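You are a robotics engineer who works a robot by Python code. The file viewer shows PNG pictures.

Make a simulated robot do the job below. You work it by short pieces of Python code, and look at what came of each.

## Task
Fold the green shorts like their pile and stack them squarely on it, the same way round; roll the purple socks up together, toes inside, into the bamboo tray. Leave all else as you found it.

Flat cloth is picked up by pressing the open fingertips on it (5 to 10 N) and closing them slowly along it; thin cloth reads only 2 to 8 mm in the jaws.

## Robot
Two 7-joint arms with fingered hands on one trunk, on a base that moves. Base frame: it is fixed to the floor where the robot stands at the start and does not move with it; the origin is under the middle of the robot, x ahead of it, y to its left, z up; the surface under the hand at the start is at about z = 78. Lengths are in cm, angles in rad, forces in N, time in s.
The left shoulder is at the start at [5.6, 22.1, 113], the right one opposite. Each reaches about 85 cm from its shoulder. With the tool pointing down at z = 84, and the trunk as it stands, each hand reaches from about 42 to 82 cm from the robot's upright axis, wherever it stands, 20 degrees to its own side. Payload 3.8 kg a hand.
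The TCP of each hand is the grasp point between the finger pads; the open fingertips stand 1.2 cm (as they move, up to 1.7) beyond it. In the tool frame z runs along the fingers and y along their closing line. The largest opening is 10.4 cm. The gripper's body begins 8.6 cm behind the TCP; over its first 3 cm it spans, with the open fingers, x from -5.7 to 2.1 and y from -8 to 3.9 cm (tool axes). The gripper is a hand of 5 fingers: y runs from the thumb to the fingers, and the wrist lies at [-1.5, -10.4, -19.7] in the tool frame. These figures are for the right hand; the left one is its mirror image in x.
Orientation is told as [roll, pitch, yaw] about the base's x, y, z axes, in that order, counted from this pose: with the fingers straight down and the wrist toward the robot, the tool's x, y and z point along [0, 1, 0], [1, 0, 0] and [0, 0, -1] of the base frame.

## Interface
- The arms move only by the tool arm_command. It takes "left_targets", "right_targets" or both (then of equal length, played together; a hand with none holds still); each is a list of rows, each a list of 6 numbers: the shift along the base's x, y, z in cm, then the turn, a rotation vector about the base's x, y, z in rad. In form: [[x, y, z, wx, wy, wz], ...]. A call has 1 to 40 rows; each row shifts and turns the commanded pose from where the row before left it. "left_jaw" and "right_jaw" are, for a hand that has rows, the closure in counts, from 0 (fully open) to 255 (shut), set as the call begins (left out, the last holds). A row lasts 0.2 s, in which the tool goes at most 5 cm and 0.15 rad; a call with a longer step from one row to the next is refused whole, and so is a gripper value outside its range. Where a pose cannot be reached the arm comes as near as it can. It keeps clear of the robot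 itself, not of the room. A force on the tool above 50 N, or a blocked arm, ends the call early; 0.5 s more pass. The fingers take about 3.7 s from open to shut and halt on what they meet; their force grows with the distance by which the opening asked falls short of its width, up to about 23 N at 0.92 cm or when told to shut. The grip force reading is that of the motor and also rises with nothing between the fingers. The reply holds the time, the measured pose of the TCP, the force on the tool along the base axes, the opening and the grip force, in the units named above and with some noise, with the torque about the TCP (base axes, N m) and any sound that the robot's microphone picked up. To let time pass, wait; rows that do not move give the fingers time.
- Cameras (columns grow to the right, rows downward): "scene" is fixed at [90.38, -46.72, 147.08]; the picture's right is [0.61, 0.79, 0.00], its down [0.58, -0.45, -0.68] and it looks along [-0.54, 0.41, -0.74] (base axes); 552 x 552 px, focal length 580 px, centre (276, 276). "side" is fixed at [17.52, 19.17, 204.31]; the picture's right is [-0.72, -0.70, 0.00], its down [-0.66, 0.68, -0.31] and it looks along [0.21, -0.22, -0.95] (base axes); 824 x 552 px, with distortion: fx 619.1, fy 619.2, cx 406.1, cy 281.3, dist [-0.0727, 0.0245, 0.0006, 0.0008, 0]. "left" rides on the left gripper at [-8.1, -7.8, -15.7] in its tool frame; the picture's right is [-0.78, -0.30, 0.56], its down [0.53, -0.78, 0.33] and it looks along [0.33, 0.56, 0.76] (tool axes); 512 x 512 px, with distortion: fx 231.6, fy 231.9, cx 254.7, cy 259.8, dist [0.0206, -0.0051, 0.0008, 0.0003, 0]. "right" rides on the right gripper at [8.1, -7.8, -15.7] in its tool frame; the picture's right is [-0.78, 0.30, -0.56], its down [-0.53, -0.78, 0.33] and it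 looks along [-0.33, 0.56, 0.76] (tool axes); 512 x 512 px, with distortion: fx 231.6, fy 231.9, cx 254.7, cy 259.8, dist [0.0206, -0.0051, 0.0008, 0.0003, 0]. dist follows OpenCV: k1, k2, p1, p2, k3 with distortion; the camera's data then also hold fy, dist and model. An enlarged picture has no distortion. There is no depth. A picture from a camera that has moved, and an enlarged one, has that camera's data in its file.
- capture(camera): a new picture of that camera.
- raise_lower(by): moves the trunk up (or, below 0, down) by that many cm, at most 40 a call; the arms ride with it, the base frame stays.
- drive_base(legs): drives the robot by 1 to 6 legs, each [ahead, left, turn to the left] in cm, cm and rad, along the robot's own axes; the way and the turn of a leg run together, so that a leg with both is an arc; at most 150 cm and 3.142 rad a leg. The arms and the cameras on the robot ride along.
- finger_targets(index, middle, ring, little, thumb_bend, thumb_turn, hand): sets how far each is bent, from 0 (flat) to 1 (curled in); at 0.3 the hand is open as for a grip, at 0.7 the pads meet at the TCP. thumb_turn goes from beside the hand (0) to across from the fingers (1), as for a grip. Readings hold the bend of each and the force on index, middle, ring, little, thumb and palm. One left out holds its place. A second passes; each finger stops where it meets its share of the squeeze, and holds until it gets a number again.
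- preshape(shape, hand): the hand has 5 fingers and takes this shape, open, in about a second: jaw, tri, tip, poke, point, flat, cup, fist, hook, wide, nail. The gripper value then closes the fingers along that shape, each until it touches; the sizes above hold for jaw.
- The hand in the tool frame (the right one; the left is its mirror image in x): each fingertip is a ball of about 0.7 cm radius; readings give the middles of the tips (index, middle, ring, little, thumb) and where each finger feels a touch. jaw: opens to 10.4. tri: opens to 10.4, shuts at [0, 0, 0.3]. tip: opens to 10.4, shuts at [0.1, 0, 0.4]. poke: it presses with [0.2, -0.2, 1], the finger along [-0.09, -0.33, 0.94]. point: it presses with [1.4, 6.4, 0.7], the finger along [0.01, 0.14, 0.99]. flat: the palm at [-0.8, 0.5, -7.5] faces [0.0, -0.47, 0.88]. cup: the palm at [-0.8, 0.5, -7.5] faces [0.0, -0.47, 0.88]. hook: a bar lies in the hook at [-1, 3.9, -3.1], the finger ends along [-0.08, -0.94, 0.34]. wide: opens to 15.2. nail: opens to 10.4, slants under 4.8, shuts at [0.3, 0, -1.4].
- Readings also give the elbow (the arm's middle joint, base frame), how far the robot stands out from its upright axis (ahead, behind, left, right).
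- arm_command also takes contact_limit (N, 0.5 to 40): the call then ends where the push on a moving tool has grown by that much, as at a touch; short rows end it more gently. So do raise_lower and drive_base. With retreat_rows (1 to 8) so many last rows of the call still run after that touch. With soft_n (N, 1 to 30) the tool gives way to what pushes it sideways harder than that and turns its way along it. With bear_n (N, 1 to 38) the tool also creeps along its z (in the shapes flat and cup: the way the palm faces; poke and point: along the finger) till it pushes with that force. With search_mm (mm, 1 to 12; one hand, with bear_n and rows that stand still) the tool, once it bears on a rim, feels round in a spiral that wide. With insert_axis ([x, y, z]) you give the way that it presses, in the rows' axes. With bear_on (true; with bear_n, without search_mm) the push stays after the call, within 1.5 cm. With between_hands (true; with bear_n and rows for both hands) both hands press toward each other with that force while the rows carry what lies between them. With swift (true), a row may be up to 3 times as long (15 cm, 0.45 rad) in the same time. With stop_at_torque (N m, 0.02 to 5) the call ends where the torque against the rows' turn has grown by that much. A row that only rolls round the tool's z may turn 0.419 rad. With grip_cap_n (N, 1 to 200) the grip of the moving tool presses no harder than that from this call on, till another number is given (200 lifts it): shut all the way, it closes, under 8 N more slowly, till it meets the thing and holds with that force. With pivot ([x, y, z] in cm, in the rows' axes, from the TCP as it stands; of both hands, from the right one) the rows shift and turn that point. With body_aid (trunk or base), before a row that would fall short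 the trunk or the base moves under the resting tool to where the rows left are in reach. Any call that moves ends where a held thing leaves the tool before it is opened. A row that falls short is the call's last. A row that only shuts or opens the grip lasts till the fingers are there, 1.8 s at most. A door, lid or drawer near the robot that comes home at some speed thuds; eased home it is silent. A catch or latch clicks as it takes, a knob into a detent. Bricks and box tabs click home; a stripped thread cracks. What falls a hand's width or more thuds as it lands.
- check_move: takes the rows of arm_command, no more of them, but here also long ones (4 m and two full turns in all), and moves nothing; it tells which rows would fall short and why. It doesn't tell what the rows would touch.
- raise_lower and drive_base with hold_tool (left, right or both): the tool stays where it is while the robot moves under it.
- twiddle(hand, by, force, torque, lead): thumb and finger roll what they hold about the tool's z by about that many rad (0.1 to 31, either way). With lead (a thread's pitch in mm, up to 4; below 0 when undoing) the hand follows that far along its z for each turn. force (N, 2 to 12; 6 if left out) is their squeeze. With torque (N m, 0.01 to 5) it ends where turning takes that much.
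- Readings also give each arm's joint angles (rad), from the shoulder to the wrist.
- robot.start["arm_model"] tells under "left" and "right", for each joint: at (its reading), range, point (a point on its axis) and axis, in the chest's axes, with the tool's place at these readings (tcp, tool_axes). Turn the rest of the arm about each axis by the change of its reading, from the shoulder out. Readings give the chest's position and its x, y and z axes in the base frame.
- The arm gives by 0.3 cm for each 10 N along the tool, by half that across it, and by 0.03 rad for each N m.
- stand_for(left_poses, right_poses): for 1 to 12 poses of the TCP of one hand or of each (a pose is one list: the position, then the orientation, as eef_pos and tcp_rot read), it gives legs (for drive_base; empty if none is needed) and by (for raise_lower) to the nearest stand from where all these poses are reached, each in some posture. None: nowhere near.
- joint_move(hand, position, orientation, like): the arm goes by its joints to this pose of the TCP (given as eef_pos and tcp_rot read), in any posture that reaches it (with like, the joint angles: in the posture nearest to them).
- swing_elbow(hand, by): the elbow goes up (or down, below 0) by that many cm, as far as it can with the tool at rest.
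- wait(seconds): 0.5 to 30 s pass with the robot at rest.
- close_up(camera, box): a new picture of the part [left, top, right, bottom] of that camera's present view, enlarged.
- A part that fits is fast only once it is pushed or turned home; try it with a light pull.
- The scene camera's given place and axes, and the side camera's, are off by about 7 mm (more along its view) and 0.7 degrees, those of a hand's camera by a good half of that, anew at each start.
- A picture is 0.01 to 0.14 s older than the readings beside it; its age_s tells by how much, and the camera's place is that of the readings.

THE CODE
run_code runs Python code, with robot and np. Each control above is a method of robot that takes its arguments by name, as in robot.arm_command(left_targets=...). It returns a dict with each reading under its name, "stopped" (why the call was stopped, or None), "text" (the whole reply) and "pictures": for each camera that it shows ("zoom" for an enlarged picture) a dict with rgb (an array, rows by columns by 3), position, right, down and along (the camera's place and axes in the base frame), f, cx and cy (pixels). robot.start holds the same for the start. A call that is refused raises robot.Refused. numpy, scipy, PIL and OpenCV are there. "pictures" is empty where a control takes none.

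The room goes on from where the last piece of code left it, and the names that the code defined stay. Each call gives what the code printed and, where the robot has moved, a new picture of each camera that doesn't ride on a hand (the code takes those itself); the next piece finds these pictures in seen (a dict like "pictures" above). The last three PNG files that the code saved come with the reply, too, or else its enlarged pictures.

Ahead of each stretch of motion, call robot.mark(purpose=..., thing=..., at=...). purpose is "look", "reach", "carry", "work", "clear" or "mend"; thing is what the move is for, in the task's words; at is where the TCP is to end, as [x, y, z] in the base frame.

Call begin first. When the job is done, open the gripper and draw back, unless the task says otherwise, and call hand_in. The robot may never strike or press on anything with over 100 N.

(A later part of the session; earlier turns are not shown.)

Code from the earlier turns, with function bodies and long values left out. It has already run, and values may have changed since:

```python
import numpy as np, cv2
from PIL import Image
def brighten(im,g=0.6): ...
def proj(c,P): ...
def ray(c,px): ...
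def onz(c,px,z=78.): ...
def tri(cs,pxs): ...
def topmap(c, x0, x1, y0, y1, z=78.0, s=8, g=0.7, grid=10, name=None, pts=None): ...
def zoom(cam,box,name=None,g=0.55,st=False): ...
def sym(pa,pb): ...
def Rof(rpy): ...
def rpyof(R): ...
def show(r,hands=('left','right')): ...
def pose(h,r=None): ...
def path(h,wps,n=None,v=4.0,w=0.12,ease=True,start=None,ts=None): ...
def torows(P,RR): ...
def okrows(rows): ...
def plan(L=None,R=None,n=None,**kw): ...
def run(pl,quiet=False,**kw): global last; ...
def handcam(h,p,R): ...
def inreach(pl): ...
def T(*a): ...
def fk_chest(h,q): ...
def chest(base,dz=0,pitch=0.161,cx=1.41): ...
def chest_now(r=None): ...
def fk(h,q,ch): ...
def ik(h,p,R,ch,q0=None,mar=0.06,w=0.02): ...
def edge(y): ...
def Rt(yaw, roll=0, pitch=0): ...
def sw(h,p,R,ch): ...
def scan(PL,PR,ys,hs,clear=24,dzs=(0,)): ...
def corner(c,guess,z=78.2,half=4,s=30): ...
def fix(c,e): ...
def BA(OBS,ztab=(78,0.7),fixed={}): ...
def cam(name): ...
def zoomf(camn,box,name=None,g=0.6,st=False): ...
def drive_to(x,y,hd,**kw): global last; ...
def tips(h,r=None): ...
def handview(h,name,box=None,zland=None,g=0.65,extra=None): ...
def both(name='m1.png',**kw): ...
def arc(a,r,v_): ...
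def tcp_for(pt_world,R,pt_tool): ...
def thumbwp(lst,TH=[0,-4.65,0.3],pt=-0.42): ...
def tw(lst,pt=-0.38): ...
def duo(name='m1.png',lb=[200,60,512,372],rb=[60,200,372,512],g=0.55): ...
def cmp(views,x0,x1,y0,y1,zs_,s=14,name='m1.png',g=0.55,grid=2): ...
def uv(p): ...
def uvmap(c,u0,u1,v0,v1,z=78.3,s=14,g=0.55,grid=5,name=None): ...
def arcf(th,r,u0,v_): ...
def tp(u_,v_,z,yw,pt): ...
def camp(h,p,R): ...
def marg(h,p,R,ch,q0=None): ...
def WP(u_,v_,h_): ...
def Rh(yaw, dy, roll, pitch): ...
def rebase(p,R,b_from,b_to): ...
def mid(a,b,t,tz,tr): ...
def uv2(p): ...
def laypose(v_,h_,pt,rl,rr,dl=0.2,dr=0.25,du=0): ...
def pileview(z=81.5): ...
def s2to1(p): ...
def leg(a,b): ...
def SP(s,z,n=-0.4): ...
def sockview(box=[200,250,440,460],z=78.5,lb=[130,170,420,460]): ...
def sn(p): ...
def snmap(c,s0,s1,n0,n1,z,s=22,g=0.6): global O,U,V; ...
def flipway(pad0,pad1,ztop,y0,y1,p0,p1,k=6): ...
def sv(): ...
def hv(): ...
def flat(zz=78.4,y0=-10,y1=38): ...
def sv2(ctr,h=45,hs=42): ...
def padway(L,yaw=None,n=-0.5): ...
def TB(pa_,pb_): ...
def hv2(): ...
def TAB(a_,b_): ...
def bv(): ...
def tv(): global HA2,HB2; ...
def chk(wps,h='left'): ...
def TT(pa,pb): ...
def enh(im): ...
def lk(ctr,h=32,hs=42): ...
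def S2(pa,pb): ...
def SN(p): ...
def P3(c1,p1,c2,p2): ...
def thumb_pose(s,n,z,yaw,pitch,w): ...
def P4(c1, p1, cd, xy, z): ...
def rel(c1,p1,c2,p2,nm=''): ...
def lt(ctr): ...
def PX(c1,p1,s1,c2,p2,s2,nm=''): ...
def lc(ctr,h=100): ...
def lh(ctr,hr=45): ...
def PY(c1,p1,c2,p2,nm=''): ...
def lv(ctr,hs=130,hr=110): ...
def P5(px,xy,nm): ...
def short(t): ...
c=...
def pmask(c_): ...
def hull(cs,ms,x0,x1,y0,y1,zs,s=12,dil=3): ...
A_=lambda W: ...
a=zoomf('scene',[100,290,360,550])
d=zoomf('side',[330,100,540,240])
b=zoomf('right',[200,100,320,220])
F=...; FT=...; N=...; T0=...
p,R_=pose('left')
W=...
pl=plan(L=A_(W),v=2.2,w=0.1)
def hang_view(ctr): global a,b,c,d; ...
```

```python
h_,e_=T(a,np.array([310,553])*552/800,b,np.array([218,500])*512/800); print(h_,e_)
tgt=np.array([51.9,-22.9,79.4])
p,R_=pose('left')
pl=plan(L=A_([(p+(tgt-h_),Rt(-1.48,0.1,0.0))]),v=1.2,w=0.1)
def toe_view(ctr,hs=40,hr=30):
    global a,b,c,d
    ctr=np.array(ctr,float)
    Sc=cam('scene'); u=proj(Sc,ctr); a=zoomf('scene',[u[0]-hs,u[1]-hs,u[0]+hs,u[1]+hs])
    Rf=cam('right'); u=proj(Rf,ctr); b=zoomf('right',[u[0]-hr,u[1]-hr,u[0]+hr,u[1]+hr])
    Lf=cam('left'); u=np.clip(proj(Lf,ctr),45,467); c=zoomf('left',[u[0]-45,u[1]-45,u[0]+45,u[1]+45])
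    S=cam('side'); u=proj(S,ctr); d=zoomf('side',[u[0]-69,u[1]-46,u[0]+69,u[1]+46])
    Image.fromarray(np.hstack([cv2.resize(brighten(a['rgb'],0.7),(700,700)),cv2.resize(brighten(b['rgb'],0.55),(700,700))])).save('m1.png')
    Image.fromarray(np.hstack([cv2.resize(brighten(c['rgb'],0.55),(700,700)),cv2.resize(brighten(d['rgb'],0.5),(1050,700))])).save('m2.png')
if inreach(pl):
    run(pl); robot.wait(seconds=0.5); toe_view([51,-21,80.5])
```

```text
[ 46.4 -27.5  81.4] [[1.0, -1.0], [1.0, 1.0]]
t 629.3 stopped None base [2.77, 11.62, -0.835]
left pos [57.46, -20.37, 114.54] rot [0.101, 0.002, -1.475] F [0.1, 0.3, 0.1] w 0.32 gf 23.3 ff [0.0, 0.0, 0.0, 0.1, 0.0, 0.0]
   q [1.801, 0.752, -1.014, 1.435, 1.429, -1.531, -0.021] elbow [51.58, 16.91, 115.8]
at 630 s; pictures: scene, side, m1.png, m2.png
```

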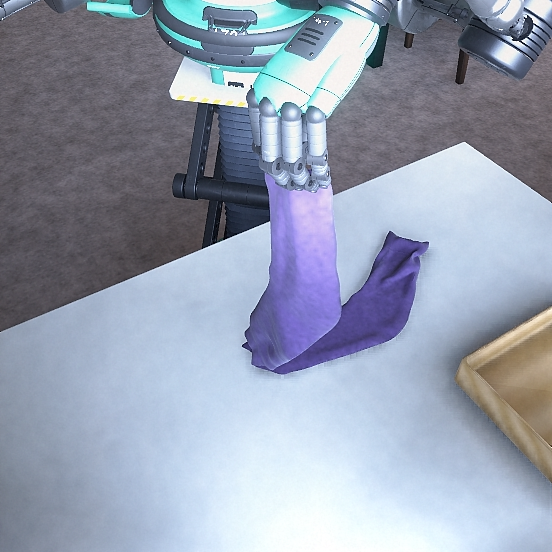

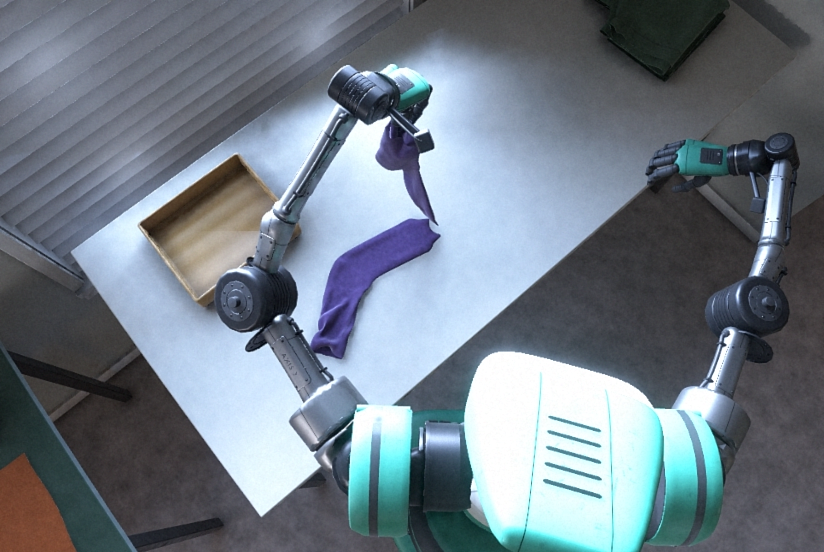

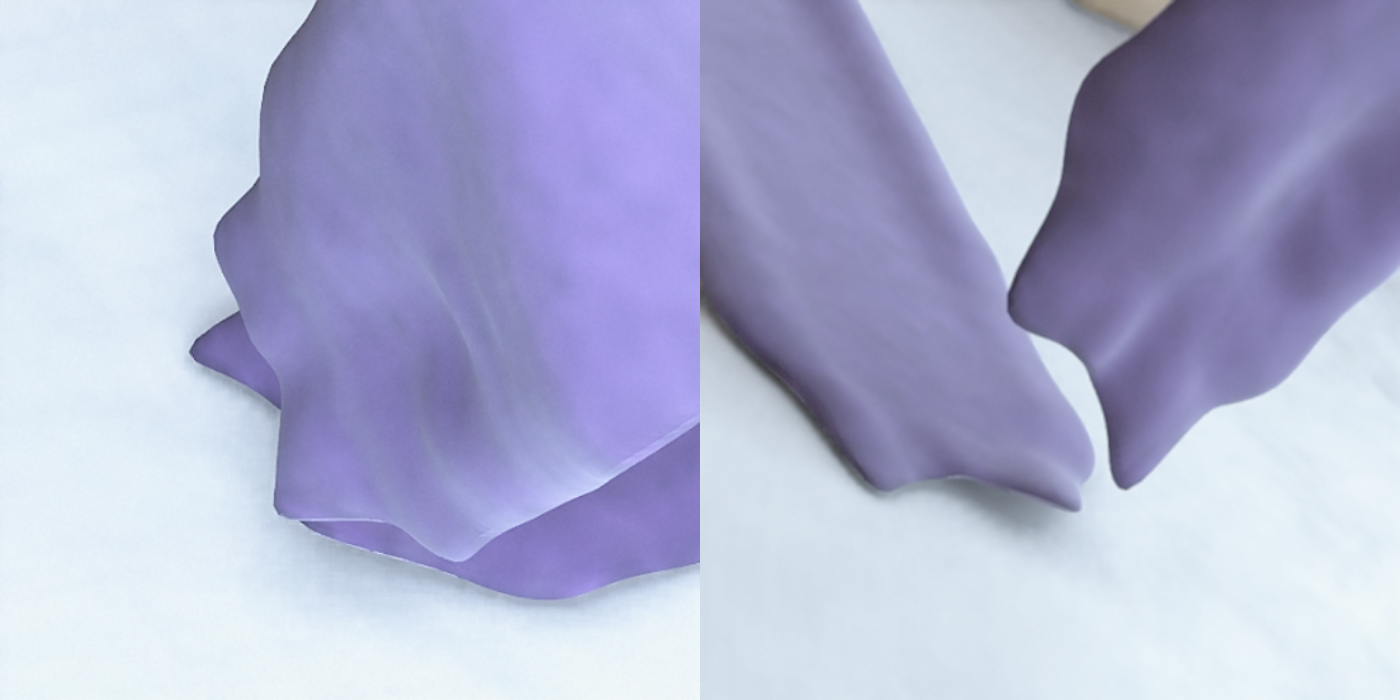

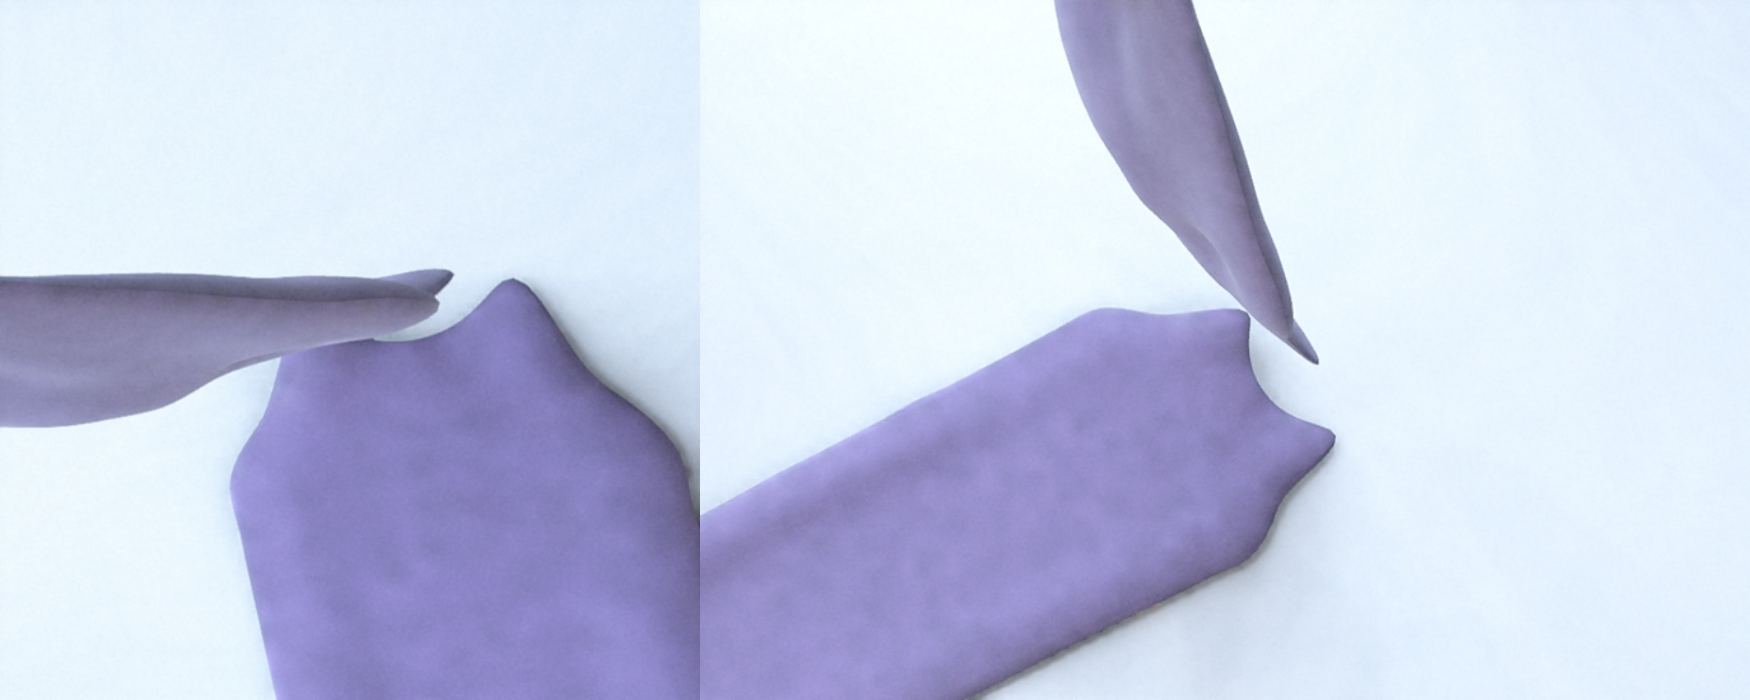

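```python
p0,R_=pose('left'); U=np.array([np.cos(1.83),np.sin(1.83),0]); Z=np.array([0,0,1.]); V_=np.array([U[1],-U[0],0])
def LW(tr,dz,lat=0): return p0+U*tr-Z*dz+V_*lat
W=[(LW(0.2,1.0),Rt(-1.47,0.1,0)),(LW(1.7,2.2),Rt(-1.46,0.1,0)),(LW(4.0,4.2),Rt(-1.45,0.1,0)),(LW(9.0,9.3),Rt(-1.42,0.1,0))]
pl=plan(L=A_(W),v=0.9,w=0.1)
if inreach(pl):
    run(pl); toe_view([51.5,-19,80],hs=50,hr=36)
```

```text
t 634.2 stopped None base [2.77, 11.62, -0.835]
left pos [55.18, -11.7, 105.18] rot [0.099, -0.003, -1.42] F [0.4, -0.2, 0.2] w 0.32 gf 22.6 ff [0.0, 0.0, 0.0, 0.0, 0.0, 0.0]
   q [1.555, 1.166, -0.997, 1.944, 1.459, -1.351, 0.136] elbow [51.29, 28.79, 111.79]
at 635 s; pictures: scene, side, m1.png, m2.png
```

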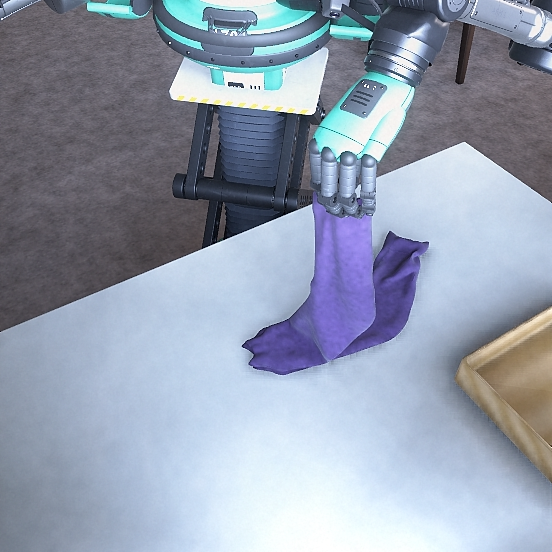

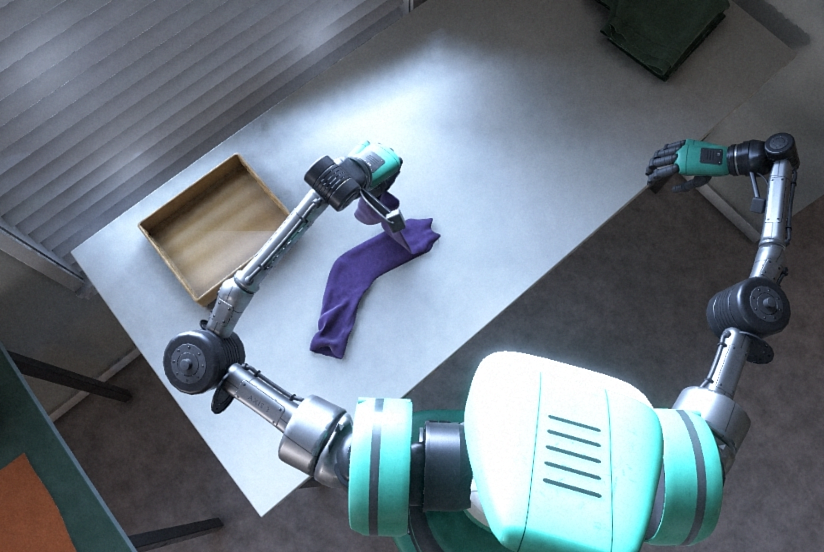

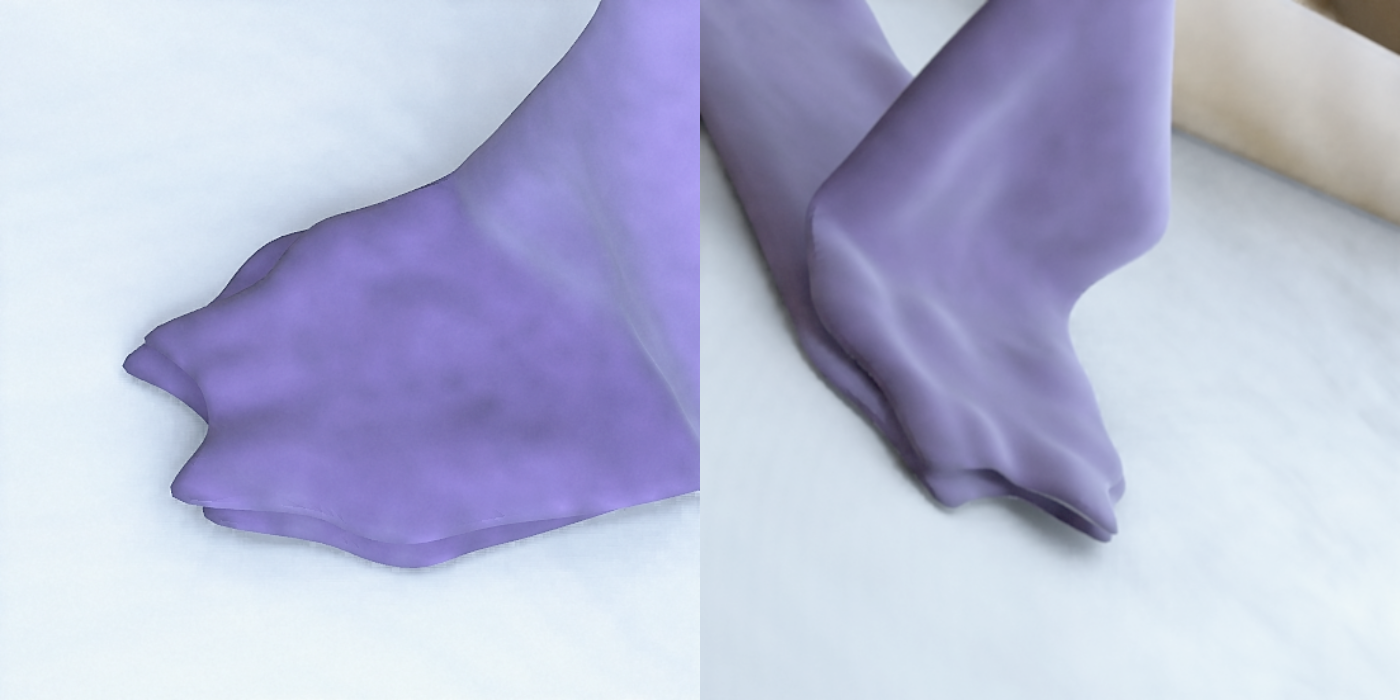

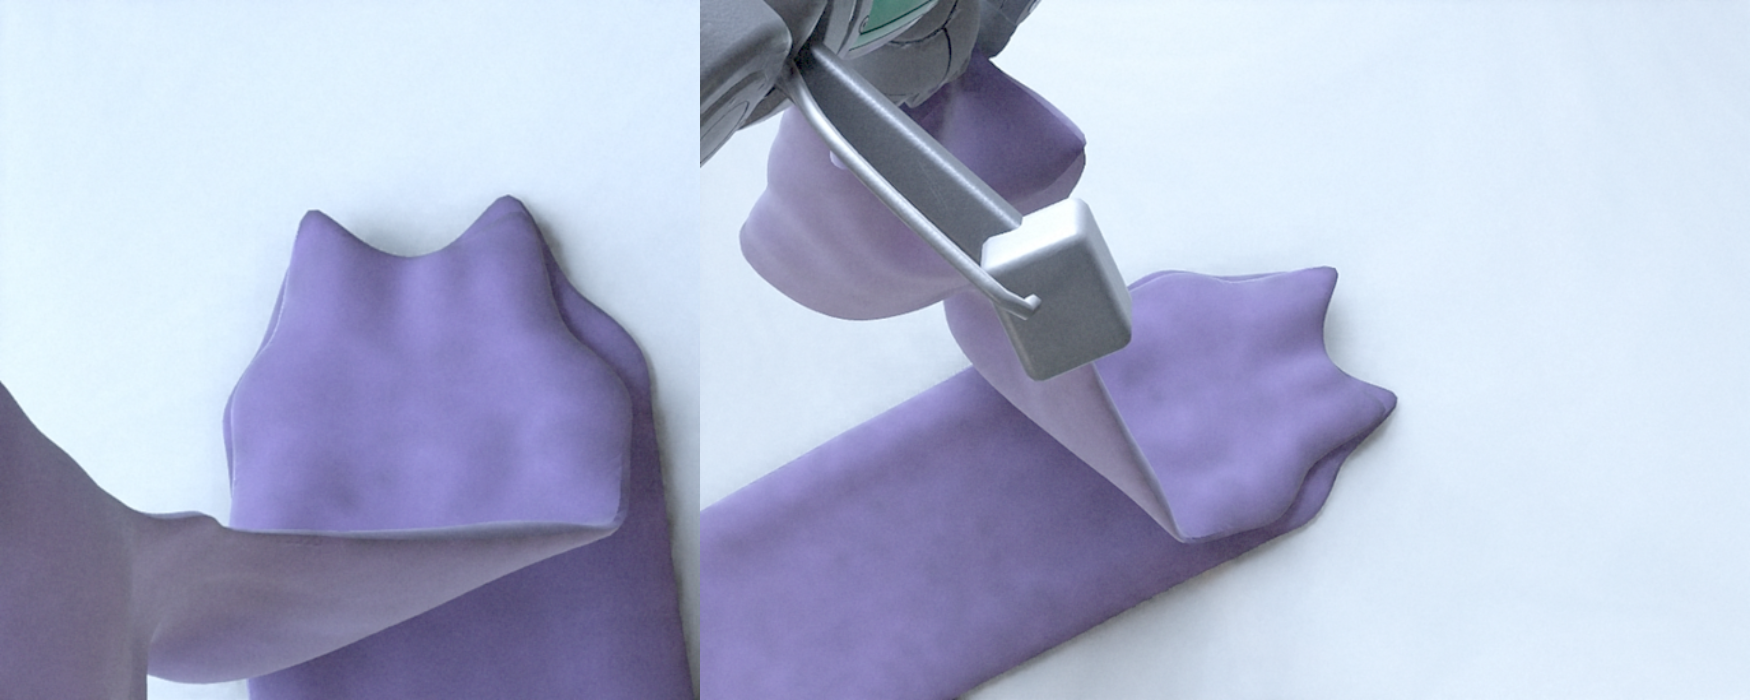

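```python
W=[(LW(14.8,14.3,-0.8),Rt(-1.36,0.1,0)),(LW(21.0,20.3,-0.8),Rt(-1.27,0.08,0.03))]
pl=plan(L=A_(W),v=1.0,w=0.1)
def sock_view(ctr=(52,-5,80),x0=38,x1=66,y0=-27,y1=21):
    global a,b,c,d
    ctr=np.array(ctr,float)
    Sc=cam('scene'); u=np.clip(proj(Sc,ctr),115,437); a=zoomf('scene',[u[0]-115,u[1]-115,u[0]+115,u[1]+115])
    Rf=cam('right'); u=np.clip(proj(Rf,ctr),85,427); b=zoomf('right',[u[0]-85,u[1]-85,u[0]+85,u[1]+85])
    c=cam('left'); S=cam('side'); u=proj(S,ctr); d=zoomf('side',[u[0]-135,u[1]-90,u[0]+135,u[1]+90])
    Image.fromarray(np.hstack([cv2.resize(brighten(a['rgb'],0.7),(700,700)),cv2.resize(brighten(b['rgb'],0.55),(700,700))])).save('m1.png')
    tm=topmap(d,x0,x1,y0,y1,z=78.3,s=22,grid=4,g=0.5)
    Image.fromarray(np.hstack([cv2.resize(brighten(c['rgb'],0.55),(tm.shape[0],tm.shape[0])),tm])).save('m2.png')
if inreach(pl):
    run(pl); sock_view()
```

```text
t 639.2 stopped None base [2.77, 11.62, -0.835]
left pos [51.34, -0.22, 94.27] rot [0.083, 0.028, -1.271] F [-0.1, -0.3, -0.3] w 0.32 gf 23.4 ff [0.0, 0.0, 0.0, 0.0, 0.1, 0.0]
   q [1.299, 1.71, -1.091, 2.395, 1.388, -0.986, 0.309] elbow [43.99, 41.89, 114.5]
at 639 s; pictures: scene, side, m1.png, m2.png
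```

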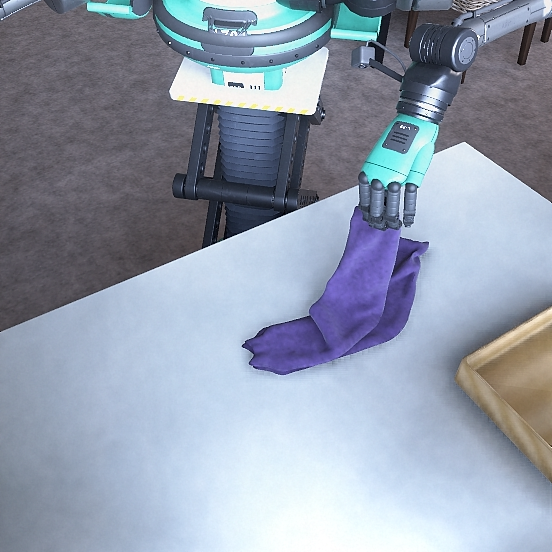

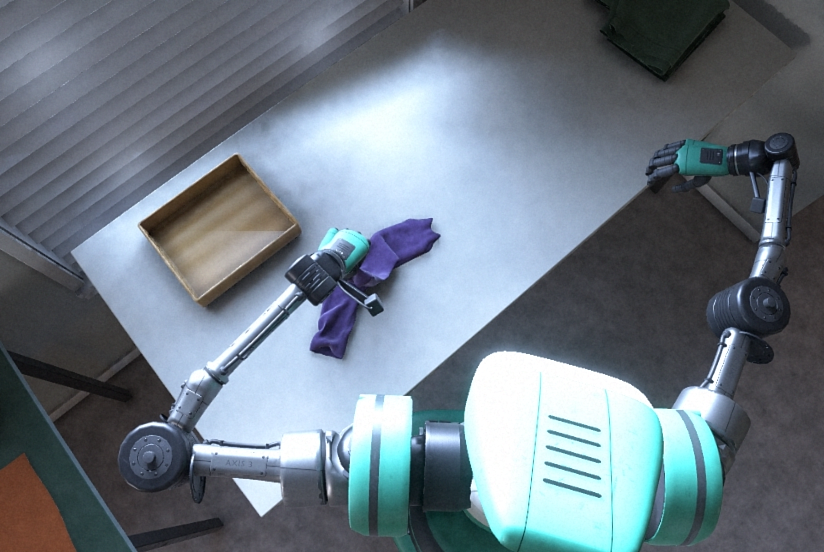

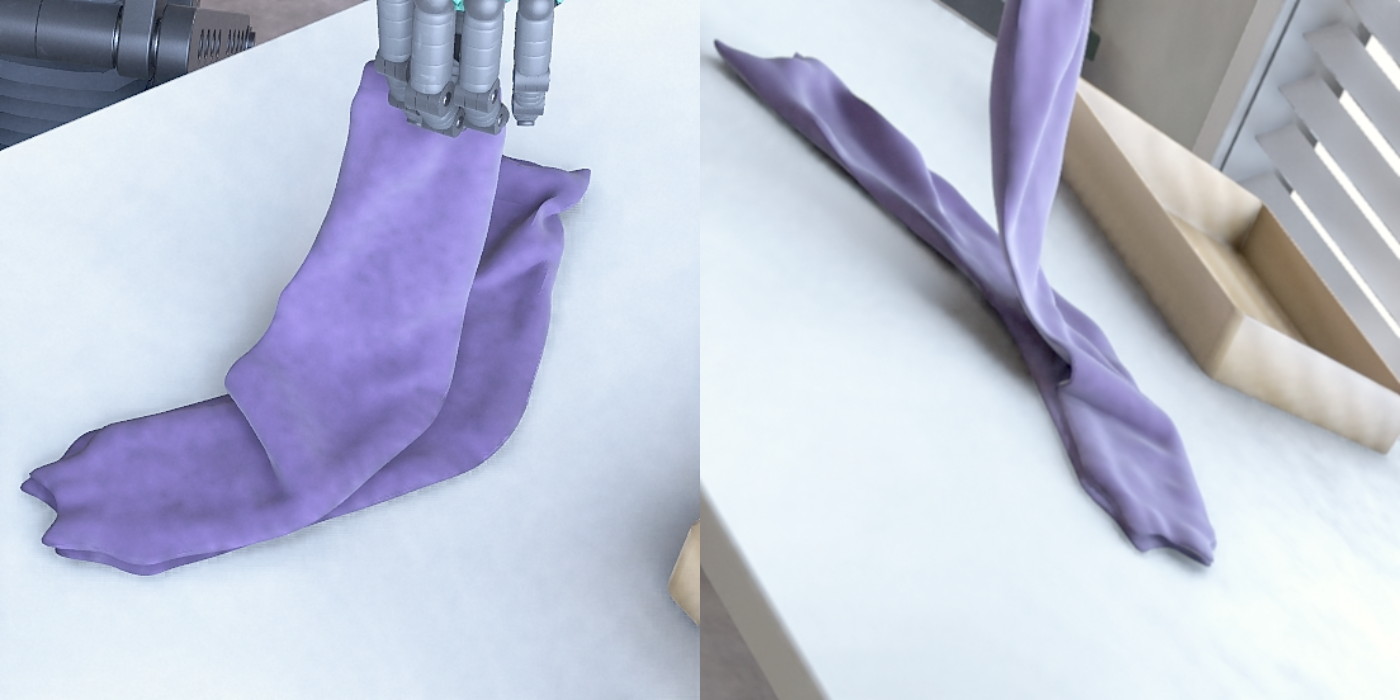

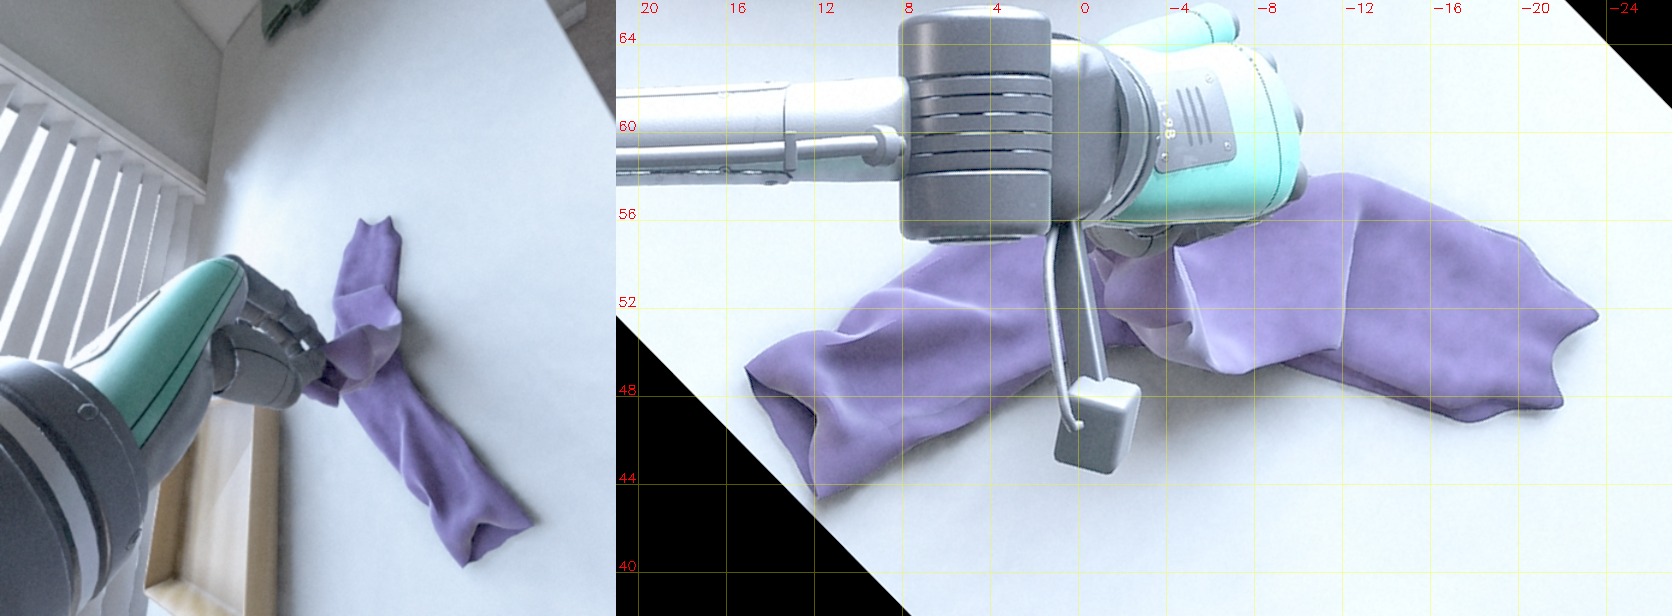

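```python
W=[((52.8,3.2,91.5),Rt(-1.25,0.03,0.06)),((52.5,7.0,87),Rt(-1.2,0.0,0.12)),((51.2,9.6,82.2),Rt(-1.17,-0.03,0.2))]
pl=plan(L=A_(W),v=1.0,w=0.1)
if inreach(pl):
    run(pl); sock_view()
```

```text
t 643.8 stopped None base [2.77, 11.62, -0.835]
left pos [51.18, 9.59, 82.19] rot [-0.033, 0.197, -1.17] F [-0.8, -1.3, 0.4] w 0.32 gf 22.3 ff [0.0, 0.1, 0.1, 0.1, 0.0, 0.1]
   q [1.152, 1.894, -1.403, 2.34, 1.361, -0.724, 0.208] elbow [40.52, 44.7, 116.8]
at 644 s; pictures: scene, side, m1.png, m2.png
```

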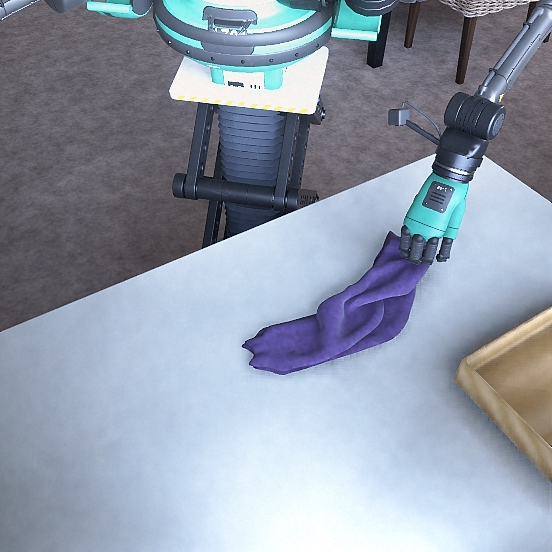

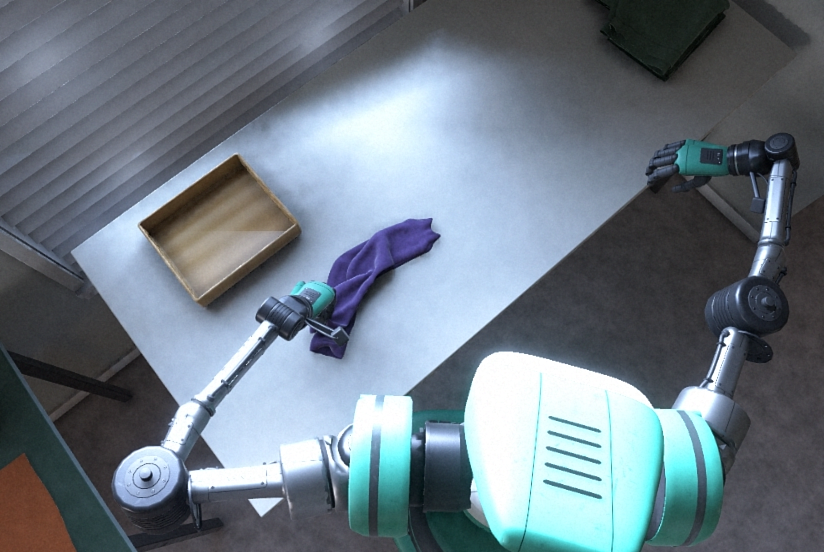

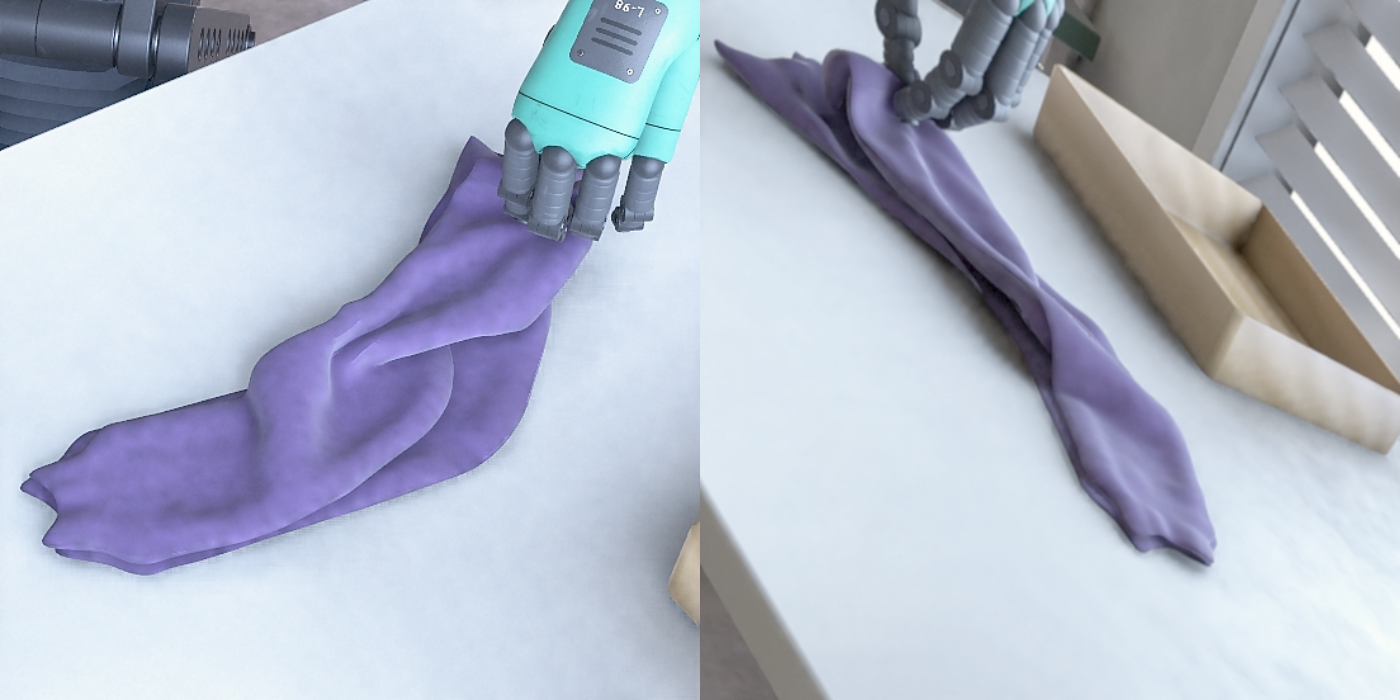

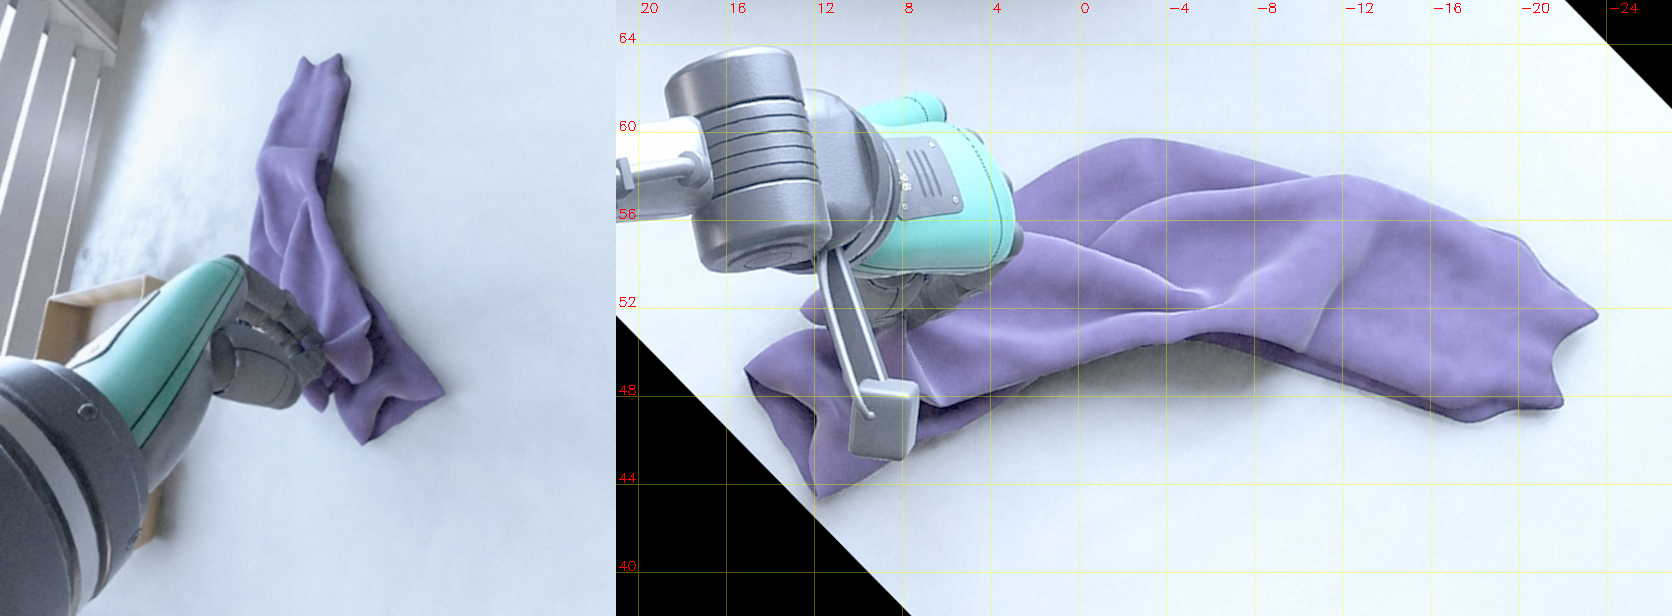

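```python
def setlay(x,y,ft):
    global T0,FT,F,N
    T0=np.array([x,y,78.]);FT=ft;F=np.array([np.cos(FT),np.sin(FT),0]);N=np.array([-np.sin(FT),np.cos(FT),0])
def seq2():
    return padway([(3.0,85.6,-0.2,FT,0),(4.7,84.5,0.06,FT,0),(7,84.1,0.4,FT,0),(9.2,83.6,0.72,FT,0),(11,83.1,0.91,FT,0),(12.4,82,1.05,FT,0),(13.8,81.75,1.07,FT,0),(16,84,0.8,FT,0),(14,90,0.3,FT,0)])
def seq3():
    W=[thumb_pose(4,0,84,FT-0.1,-0.45,3.2),thumb_pose(5,0,78.8,FT-0.1,-0.45,3.2),thumb_pose(9.4,0,78.8,FT-0.1,-0.55,-0.1)]
    W+=padway([(11,81.6,-0.32,FT-0.1,0),(12.5,83.7,0,FT-0.15,0),(14.5,85,0.22,FT-0.22,-0.3),(17,85.2,0.48,FT-0.32,-1.0),(19,84.5,0.78,FT-0.42,-2),(20.5,83.1,1.02,FT-0.5,-3),(22.5,85,0.8,FT-0.5,-4),(20,91,0.3,FT-0.5,-3)])
    return W
def seq4():
    return [thumb_pose(12,1,84,FT-0.55,-0.57,4),thumb_pose(13.5,0.5,78.8,FT-0.55,-0.57,4),thumb_pose(17.7,-2,78.8,FT-0.55,-0.57,0)]+padway([(20,90,0,FT-0.55,-3)])
for x,y,ft in [(50,30,-1.3),(52,24,-1.3),(55,24,-1.3),(52,16,-1.3),(56,12,-1.3),(56,24,-1.5),(50,20,-1.0)]:
    setlay(x,y,ft)
    pre=[((52,5,100),Rt(-1.4))]
    print((x,y,ft),'|',short(chk(pre+seq2()))[:90],'|',short(chk(pre+seq3()))[:90],'|',short(chk(pre+seq4()))[:90])
Image.fromarray(np.zeros((8,8,3),np.uint8)).save('m1.png')
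```

```text
(50, 30, -1.3) | OK | OK | OK
(52, 24, -1.3) | OK | OK | OK
(55, 24, -1.3) | OK | OK | row 4 (row 4: joint 3, 5 at its end (1 is at the shoulder); short by 3.2 cm and 0.0 rad; a
(52, 16, -1.3) | OK | OK | row 3, 4 (row 3: joint 3, 5 at its end (1 is at the shoulder); short by 2.5 cm and 0.0 rad
(56, 12, -1.3) | OK | row 4 (row 4: joint 3, 5 at its end (1 is at the shoulder); short by 0.6 cm and 0.017 rad; | row 2, 3, 4, 5 (row 2: joint 5 at its end (1 is at the shoulder); short by 1.6 cm and 0.07
(56, 24, -1.5) | OK | OK | row 3, 4 (row 3: joint 3, 5 at its end (1 is at the shoulder); short by 1.0 cm and 0.0 rad
(50, 20, -1.0) | OK | OK | row 4 (row 4: joint 3, 5 at its end (1 is at the shoulder); short by 1.1 cm and 0.0 rad; a
at 644 s; pictures: scene, side, m1.png
```

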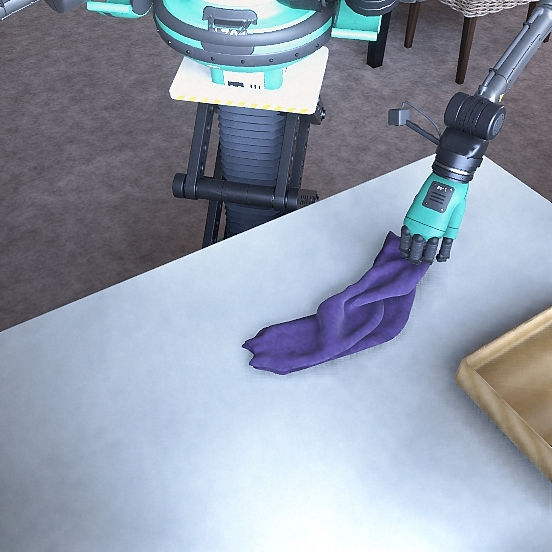

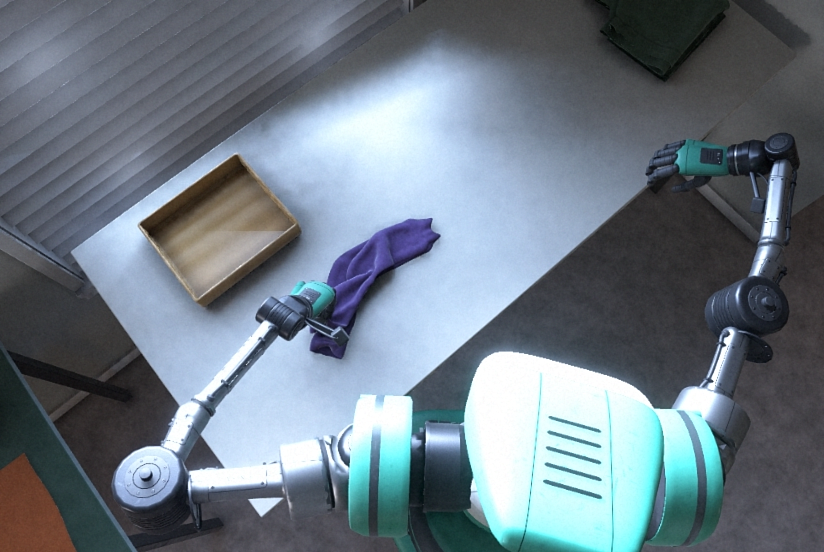

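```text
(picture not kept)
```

```python
robot.mark(purpose='clear',thing='purple sock (cuff)',at=[51,9.5,87])
pl={'left_targets':[[0,0,-0.3,0,0,0]]*2+[[0,0,0.0,0,0,0]]*3+[[0,0,0.5,0,0,0]]*2+[[0,-0.2,1.2,0,0,0]]*4}
if inreach(pl): run(pl,left_jaw=180)
sock_view()
```

```text
t 646.4 stopped None base [2.77, 11.62, -0.835]
left pos [51.2, 8.8, 87.48] rot [-0.031, 0.204, -1.167] F [-0.4, -0.7, 0.3] w 3.09 gf 0.1 ff [0.1, 0.1, 0.1, 0.0, 0.0, 0.0]
   q [1.21, 1.93, -1.267, 2.375, 1.51, -0.869, 0.176] elbow [39.6, 45.19, 117.39]
at 646 s; pictures: scene, side, m1.png, m2.png
```

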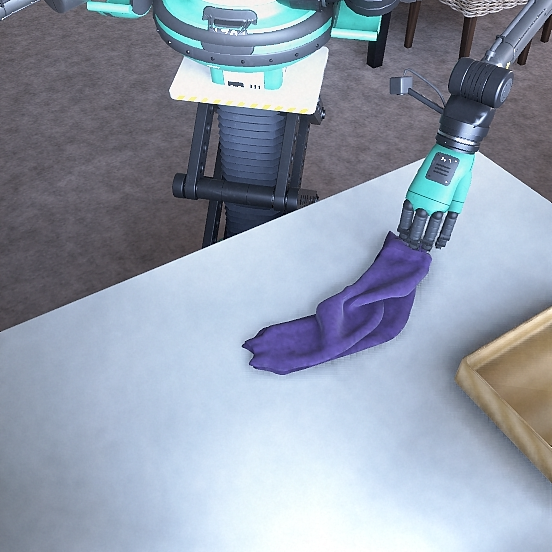

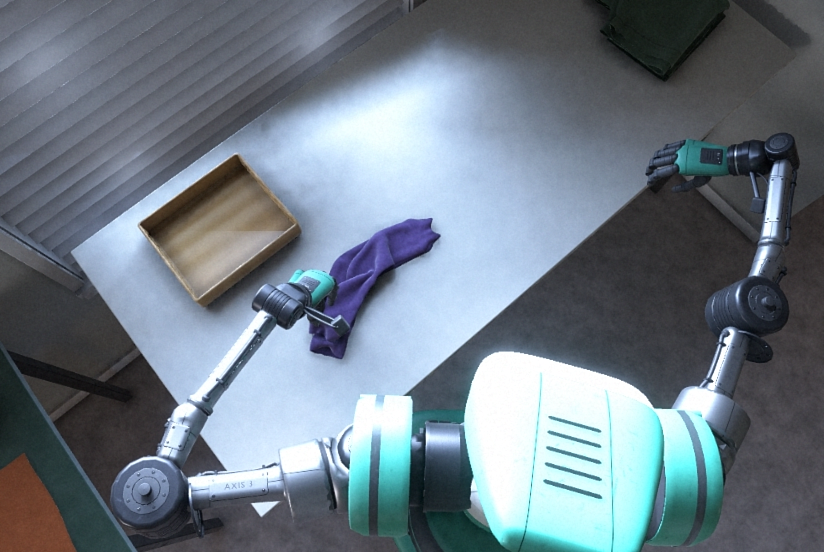

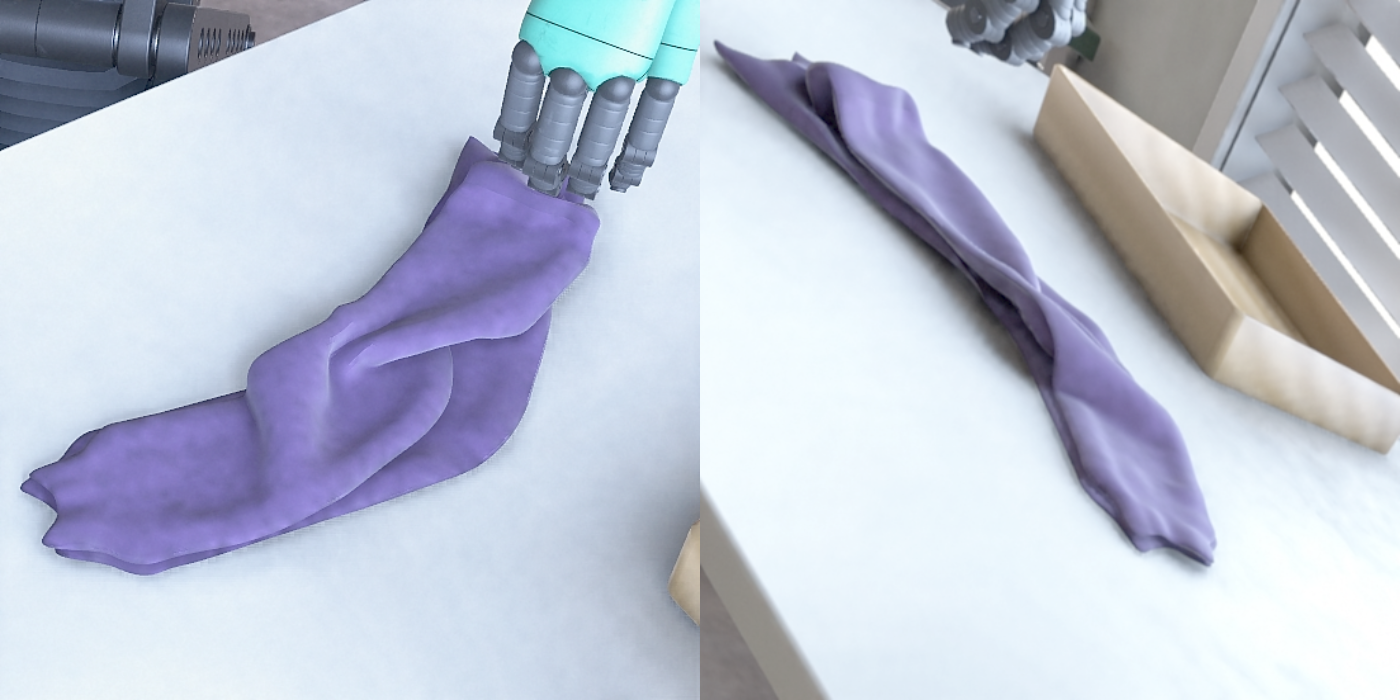

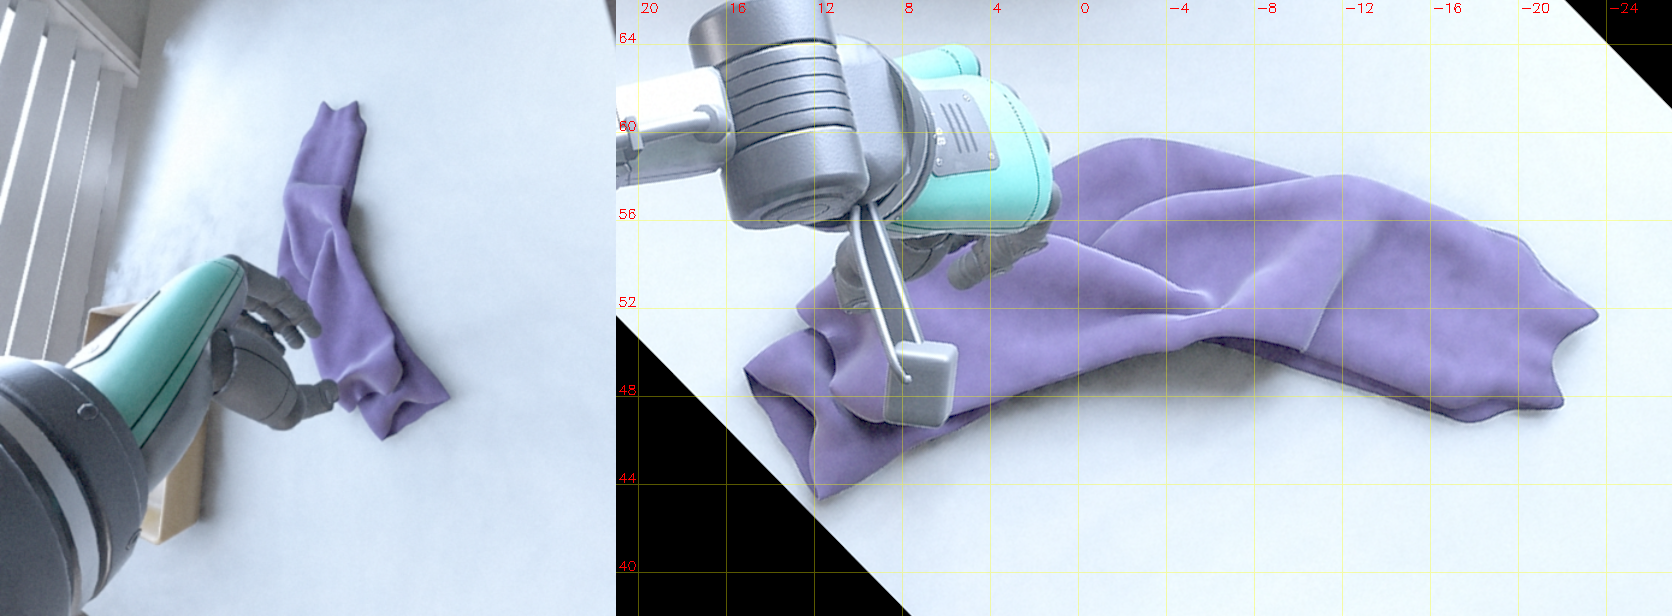

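```python
robot.mark(purpose='reach',thing='purple socks (both feet, near the toes)',at=[51.3,-18.0,79.0])
W=[((51.6,-6,88),Rt(-1.55,0,0.08)),((51.3,-16.5,84),Rt(-1.88,0,0)),((51.3,-18.0,80.4),Rt(-1.9,0,0))]
pl=plan(L=A_(W),v=2.6,w=0.12)
if inreach(pl):
    run(pl)
    setlay(49.7,-22.8,-1.9+np.pi)
    lk([51.3,-18,78.5],h=36,hs=50)
    print(tips('left').round(1))
```

```text
t 650.1 stopped None base [2.77, 11.62, -0.835]
left pos [51.26, -18.01, 80.32] rot [-0.003, 0.002, -1.901] F [-0.5, -0.6, 0.4] w 3.09 gf 0.0 ff [0.0, 0.0, 0.0, 0.0, 0.1, 0.0]
   q [1.213, 0.942, -1.251, 1.637, 1.58, -0.902, -0.529] elbow [50.7, 23.6, 103.9]
[[ 49.9 -20.   80. ]
 [ 51.5 -20.6  79.9]
 [ 53.1 -21.1  80.3]
 [ 54.5 -21.8  81.5]
 [ 52.  -15.9  80. ]]
at 650 s; pictures: scene, side, m1.png, m2.png
```

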